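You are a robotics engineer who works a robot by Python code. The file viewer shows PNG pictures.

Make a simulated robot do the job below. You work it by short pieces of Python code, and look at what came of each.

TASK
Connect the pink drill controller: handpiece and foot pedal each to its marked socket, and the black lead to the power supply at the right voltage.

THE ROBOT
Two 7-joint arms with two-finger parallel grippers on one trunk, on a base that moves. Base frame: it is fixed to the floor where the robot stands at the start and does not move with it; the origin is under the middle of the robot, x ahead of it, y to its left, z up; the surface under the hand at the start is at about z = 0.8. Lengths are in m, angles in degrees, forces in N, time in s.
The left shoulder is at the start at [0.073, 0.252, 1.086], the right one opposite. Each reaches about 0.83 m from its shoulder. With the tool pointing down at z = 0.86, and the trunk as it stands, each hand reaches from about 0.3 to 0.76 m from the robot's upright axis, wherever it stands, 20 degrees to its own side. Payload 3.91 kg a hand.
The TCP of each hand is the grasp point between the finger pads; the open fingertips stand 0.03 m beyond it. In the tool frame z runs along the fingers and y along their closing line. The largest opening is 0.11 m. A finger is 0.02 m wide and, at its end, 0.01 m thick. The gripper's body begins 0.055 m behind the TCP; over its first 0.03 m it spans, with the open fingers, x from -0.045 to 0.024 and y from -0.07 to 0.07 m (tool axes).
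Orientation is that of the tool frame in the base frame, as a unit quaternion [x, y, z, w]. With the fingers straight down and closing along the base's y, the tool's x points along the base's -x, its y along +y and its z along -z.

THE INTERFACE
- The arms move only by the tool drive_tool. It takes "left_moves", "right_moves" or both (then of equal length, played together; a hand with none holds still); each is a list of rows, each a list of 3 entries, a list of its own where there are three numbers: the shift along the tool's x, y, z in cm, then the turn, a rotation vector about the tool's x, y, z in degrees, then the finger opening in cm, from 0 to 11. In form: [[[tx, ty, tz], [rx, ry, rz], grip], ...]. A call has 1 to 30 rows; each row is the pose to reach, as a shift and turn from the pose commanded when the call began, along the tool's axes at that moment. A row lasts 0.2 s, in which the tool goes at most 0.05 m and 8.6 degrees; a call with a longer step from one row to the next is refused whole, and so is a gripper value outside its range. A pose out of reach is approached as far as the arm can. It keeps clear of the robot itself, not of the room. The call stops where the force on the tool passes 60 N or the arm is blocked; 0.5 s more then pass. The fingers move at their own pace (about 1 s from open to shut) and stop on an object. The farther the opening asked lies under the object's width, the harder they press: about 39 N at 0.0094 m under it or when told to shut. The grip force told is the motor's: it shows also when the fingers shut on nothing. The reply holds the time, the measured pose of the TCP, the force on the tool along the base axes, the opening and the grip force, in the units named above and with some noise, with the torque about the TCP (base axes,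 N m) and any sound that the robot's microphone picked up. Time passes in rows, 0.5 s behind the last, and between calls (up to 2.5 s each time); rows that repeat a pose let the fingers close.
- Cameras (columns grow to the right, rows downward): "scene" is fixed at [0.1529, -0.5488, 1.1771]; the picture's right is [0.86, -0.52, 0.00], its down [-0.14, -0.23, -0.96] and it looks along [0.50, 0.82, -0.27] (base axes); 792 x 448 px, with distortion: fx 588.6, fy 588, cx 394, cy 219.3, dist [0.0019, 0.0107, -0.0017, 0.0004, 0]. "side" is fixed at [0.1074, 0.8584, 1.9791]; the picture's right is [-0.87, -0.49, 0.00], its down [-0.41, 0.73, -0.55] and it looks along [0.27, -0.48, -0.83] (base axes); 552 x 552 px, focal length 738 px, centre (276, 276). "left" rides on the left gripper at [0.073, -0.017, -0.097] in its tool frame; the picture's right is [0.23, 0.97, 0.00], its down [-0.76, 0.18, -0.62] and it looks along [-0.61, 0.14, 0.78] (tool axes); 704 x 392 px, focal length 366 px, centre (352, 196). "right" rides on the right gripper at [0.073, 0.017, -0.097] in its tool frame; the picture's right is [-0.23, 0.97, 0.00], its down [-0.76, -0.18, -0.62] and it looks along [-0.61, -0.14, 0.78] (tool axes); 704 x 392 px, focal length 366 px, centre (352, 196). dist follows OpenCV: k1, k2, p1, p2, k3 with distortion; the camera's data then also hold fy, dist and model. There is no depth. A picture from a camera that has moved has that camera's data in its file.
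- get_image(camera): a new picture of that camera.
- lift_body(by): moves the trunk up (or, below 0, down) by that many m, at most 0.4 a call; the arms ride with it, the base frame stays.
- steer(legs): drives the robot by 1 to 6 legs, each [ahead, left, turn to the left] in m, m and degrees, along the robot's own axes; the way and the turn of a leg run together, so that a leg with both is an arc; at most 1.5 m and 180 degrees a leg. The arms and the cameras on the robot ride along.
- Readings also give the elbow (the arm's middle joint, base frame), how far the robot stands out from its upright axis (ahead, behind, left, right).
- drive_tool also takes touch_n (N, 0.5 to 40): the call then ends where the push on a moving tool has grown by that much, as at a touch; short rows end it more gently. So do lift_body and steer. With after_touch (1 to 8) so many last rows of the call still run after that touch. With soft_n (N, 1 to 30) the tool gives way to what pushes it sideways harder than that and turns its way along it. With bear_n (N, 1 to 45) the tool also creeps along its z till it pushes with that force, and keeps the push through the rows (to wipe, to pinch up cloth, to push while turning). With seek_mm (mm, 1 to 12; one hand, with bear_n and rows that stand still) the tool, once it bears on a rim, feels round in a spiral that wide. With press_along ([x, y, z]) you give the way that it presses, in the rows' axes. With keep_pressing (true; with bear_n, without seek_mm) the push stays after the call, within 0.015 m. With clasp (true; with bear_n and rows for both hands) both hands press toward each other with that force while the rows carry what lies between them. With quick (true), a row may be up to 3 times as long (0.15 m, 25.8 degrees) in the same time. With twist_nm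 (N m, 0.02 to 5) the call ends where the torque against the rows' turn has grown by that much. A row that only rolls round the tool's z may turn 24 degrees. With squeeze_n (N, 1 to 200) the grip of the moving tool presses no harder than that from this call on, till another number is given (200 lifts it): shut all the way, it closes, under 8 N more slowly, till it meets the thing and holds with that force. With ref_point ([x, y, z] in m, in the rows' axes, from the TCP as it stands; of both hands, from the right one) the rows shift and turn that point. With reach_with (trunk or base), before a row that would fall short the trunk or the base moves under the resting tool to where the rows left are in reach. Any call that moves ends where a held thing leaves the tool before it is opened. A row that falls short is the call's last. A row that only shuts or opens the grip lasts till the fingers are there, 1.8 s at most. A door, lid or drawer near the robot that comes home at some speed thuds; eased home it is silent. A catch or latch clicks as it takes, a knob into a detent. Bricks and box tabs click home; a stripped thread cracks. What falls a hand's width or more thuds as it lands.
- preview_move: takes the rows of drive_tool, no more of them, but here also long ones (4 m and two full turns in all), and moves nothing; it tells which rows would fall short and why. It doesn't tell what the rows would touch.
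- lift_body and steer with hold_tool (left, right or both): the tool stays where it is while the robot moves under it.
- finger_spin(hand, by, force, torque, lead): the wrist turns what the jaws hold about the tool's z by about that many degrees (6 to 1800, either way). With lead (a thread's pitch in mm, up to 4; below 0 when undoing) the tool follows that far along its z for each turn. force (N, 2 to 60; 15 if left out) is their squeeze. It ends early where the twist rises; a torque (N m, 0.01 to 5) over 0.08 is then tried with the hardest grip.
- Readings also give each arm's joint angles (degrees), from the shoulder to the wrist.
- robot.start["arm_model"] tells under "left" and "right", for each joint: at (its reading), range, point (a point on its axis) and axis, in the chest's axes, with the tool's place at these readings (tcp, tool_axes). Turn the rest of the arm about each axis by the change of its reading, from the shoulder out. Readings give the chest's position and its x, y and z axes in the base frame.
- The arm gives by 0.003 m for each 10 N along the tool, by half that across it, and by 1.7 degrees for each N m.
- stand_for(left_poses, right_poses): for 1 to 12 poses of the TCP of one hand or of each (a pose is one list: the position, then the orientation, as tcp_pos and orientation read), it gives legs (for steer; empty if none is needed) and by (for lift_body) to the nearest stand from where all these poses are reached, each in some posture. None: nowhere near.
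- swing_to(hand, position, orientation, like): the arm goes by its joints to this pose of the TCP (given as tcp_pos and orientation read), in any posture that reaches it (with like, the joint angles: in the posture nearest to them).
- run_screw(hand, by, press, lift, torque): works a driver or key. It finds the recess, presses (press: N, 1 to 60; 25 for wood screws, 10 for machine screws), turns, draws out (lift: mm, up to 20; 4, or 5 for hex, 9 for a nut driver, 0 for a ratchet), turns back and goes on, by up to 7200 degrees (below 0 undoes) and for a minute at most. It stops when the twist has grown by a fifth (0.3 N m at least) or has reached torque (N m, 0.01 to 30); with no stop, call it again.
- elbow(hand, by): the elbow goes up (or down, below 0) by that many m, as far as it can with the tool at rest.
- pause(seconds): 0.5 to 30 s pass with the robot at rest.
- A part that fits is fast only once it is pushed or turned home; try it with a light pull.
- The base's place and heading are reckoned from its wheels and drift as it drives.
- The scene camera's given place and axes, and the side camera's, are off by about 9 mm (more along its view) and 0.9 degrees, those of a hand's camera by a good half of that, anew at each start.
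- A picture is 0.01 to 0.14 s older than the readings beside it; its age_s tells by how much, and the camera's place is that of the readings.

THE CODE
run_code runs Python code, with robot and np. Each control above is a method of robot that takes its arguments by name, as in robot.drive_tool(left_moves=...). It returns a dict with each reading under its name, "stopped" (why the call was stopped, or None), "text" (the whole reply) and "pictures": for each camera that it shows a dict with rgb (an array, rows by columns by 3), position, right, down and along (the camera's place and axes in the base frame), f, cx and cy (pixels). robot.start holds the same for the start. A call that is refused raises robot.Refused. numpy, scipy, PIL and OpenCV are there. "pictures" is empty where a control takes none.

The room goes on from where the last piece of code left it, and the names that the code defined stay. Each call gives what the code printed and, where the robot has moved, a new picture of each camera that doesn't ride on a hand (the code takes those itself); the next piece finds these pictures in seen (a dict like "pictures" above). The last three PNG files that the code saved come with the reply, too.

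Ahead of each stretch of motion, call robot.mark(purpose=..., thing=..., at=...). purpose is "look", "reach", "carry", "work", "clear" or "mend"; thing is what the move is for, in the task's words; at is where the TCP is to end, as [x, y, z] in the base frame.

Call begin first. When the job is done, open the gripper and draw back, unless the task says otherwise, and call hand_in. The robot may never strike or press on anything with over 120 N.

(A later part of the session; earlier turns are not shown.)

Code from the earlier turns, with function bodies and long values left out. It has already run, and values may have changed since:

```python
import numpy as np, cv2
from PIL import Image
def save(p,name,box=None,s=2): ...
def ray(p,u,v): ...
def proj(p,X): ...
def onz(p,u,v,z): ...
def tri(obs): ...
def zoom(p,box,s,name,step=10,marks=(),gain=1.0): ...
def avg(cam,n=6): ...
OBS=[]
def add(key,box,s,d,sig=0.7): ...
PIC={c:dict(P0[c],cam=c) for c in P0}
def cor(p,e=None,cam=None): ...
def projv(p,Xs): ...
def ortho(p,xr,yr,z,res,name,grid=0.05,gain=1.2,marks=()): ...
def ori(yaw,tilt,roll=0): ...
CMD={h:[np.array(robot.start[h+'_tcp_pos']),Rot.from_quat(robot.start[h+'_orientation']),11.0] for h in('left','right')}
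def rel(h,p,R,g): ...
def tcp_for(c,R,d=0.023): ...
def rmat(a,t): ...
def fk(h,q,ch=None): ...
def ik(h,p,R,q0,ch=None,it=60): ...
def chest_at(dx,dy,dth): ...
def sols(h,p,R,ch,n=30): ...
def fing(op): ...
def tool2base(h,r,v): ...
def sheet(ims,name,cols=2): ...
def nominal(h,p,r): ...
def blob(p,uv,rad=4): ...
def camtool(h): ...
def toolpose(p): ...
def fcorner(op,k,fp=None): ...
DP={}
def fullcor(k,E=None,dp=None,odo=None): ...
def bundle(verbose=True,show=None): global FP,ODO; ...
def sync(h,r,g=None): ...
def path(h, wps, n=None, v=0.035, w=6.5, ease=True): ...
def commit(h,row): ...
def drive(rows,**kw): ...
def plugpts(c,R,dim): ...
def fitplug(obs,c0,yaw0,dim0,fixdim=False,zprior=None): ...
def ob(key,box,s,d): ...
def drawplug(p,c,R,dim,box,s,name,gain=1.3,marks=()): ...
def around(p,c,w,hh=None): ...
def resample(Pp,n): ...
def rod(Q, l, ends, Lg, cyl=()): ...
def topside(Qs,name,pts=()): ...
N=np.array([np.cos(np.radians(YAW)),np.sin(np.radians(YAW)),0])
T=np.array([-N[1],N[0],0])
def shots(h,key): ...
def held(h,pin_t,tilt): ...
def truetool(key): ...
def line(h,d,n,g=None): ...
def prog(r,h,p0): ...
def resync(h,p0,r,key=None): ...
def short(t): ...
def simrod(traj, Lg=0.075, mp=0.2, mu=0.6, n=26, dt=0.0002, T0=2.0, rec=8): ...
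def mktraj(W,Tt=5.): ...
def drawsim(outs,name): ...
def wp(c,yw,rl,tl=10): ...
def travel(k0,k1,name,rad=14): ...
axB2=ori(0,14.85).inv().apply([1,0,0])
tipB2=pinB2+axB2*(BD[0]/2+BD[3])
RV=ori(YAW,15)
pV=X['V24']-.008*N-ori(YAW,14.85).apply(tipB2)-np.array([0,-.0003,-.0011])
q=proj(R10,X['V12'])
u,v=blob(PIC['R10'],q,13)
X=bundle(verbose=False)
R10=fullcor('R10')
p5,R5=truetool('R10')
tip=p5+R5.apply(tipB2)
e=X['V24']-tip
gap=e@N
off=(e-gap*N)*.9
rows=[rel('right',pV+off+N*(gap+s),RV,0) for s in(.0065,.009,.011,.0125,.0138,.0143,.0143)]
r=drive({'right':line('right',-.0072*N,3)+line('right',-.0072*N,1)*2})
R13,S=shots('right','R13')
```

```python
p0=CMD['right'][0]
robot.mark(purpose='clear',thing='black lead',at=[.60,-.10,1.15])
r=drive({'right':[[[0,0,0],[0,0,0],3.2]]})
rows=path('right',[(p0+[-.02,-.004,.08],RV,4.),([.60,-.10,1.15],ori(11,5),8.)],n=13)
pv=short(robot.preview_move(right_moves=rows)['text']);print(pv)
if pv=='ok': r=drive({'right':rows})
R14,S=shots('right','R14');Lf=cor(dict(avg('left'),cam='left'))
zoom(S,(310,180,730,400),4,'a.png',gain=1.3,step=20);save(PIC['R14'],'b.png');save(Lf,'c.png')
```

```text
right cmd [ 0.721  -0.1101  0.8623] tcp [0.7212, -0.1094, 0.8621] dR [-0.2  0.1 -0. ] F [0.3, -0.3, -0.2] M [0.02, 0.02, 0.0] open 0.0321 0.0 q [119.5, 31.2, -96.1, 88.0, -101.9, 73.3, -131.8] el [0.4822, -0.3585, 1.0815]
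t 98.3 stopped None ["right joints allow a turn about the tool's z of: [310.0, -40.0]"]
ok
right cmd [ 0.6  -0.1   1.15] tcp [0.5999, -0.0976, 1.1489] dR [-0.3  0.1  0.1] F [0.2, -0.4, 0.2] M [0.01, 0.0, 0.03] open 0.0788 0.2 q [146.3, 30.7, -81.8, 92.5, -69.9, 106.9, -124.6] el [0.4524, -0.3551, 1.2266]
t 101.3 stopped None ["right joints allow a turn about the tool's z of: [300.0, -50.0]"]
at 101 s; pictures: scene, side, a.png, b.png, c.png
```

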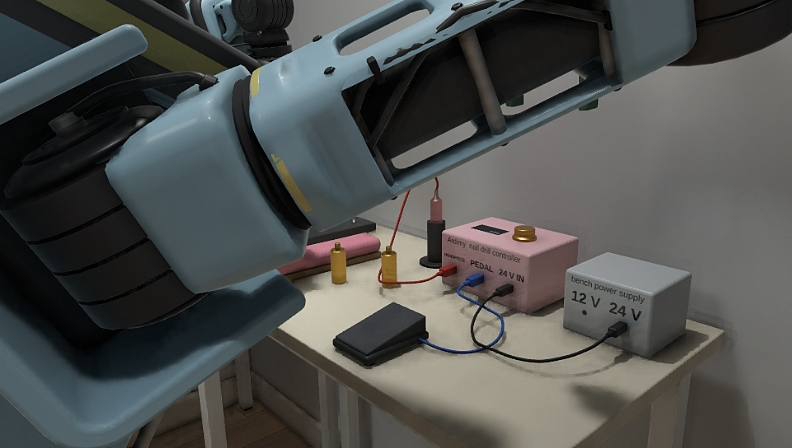

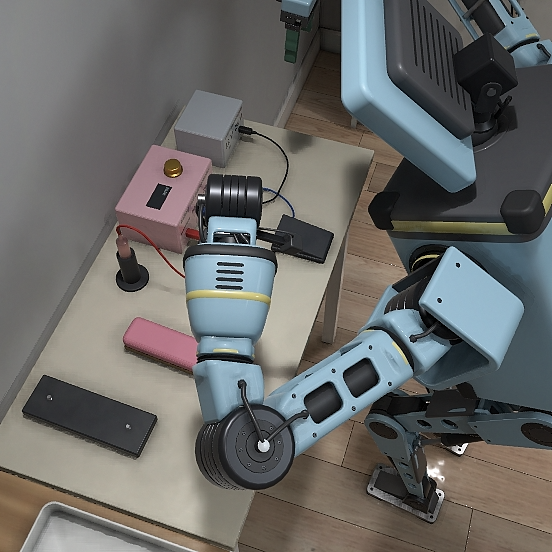

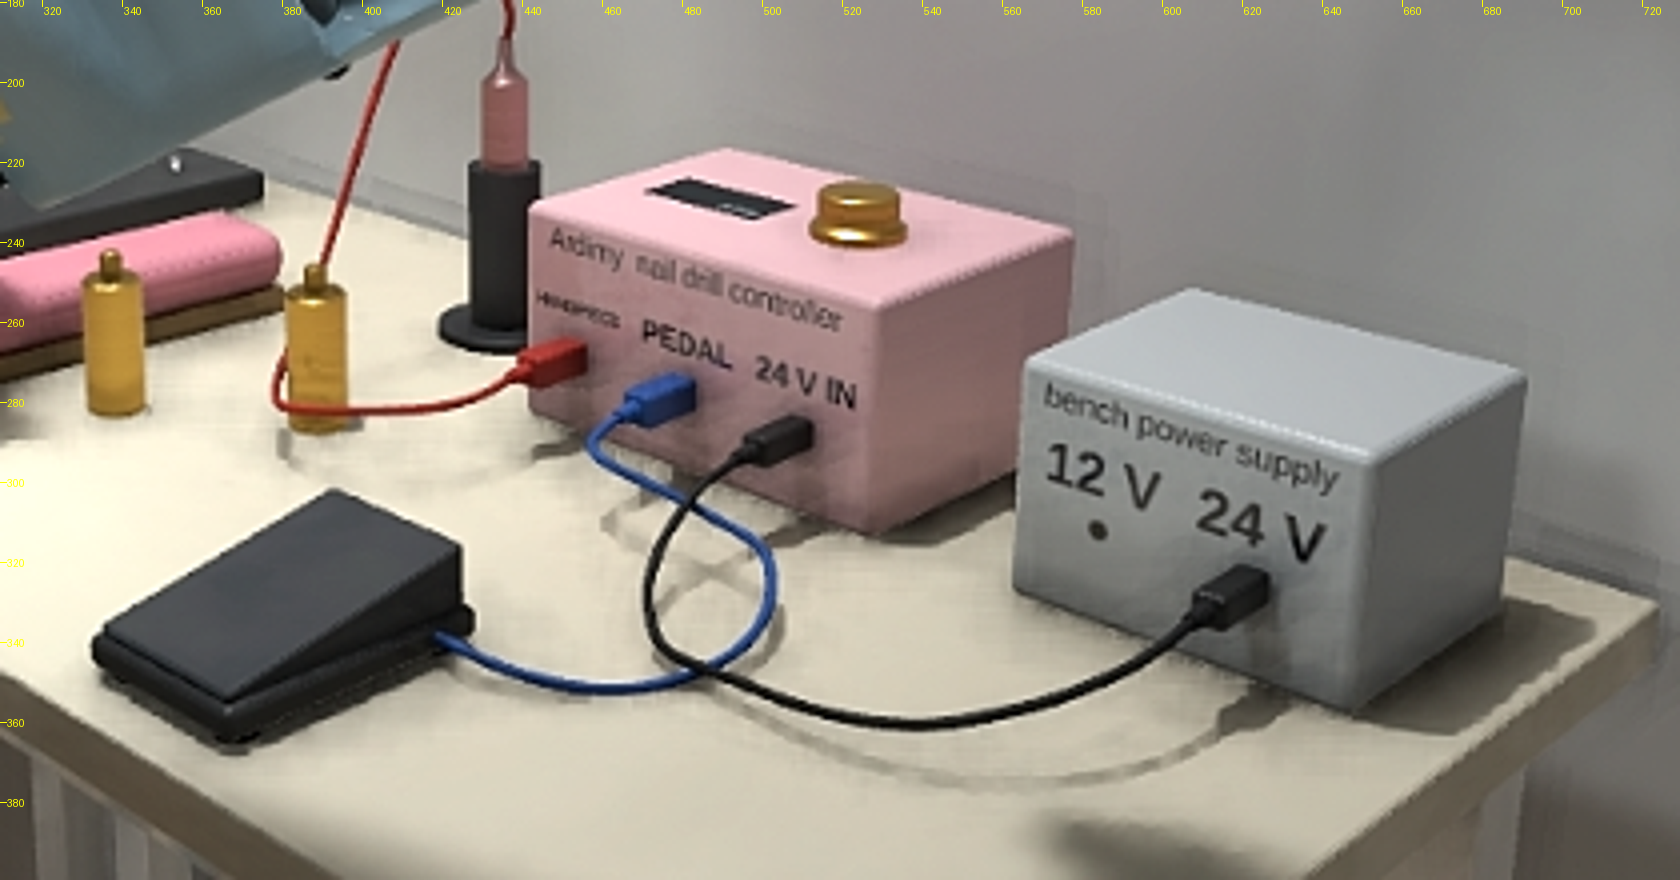

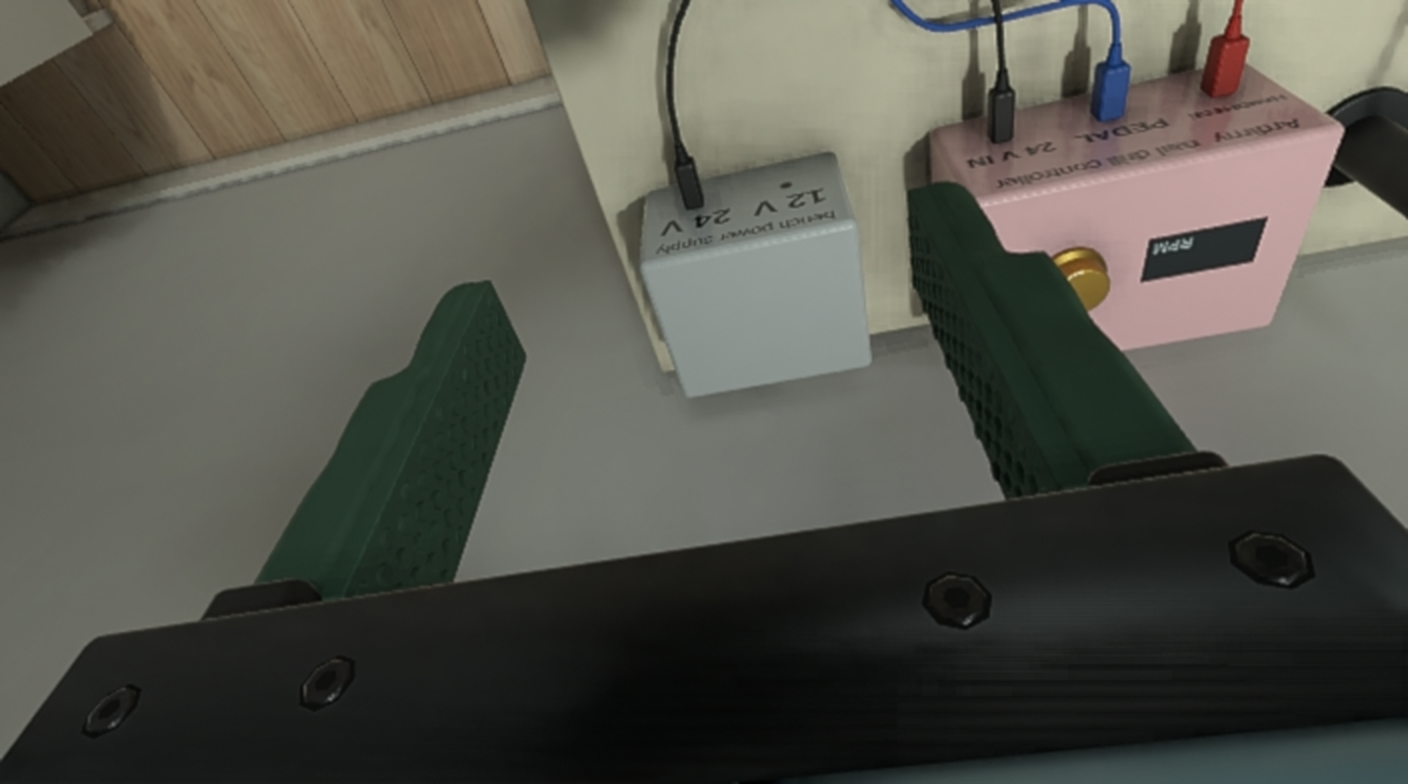

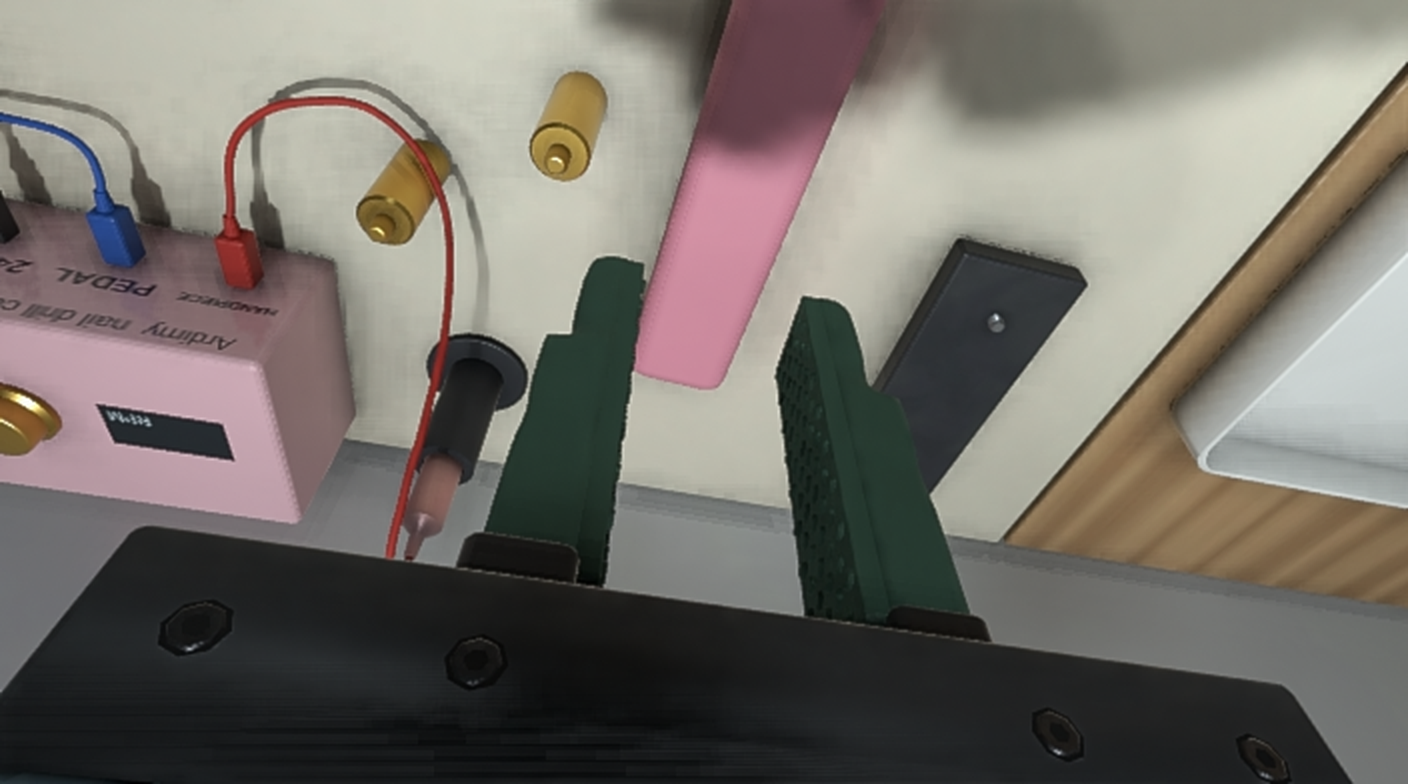

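Request:
hand_in()

```text
Handed in.
```

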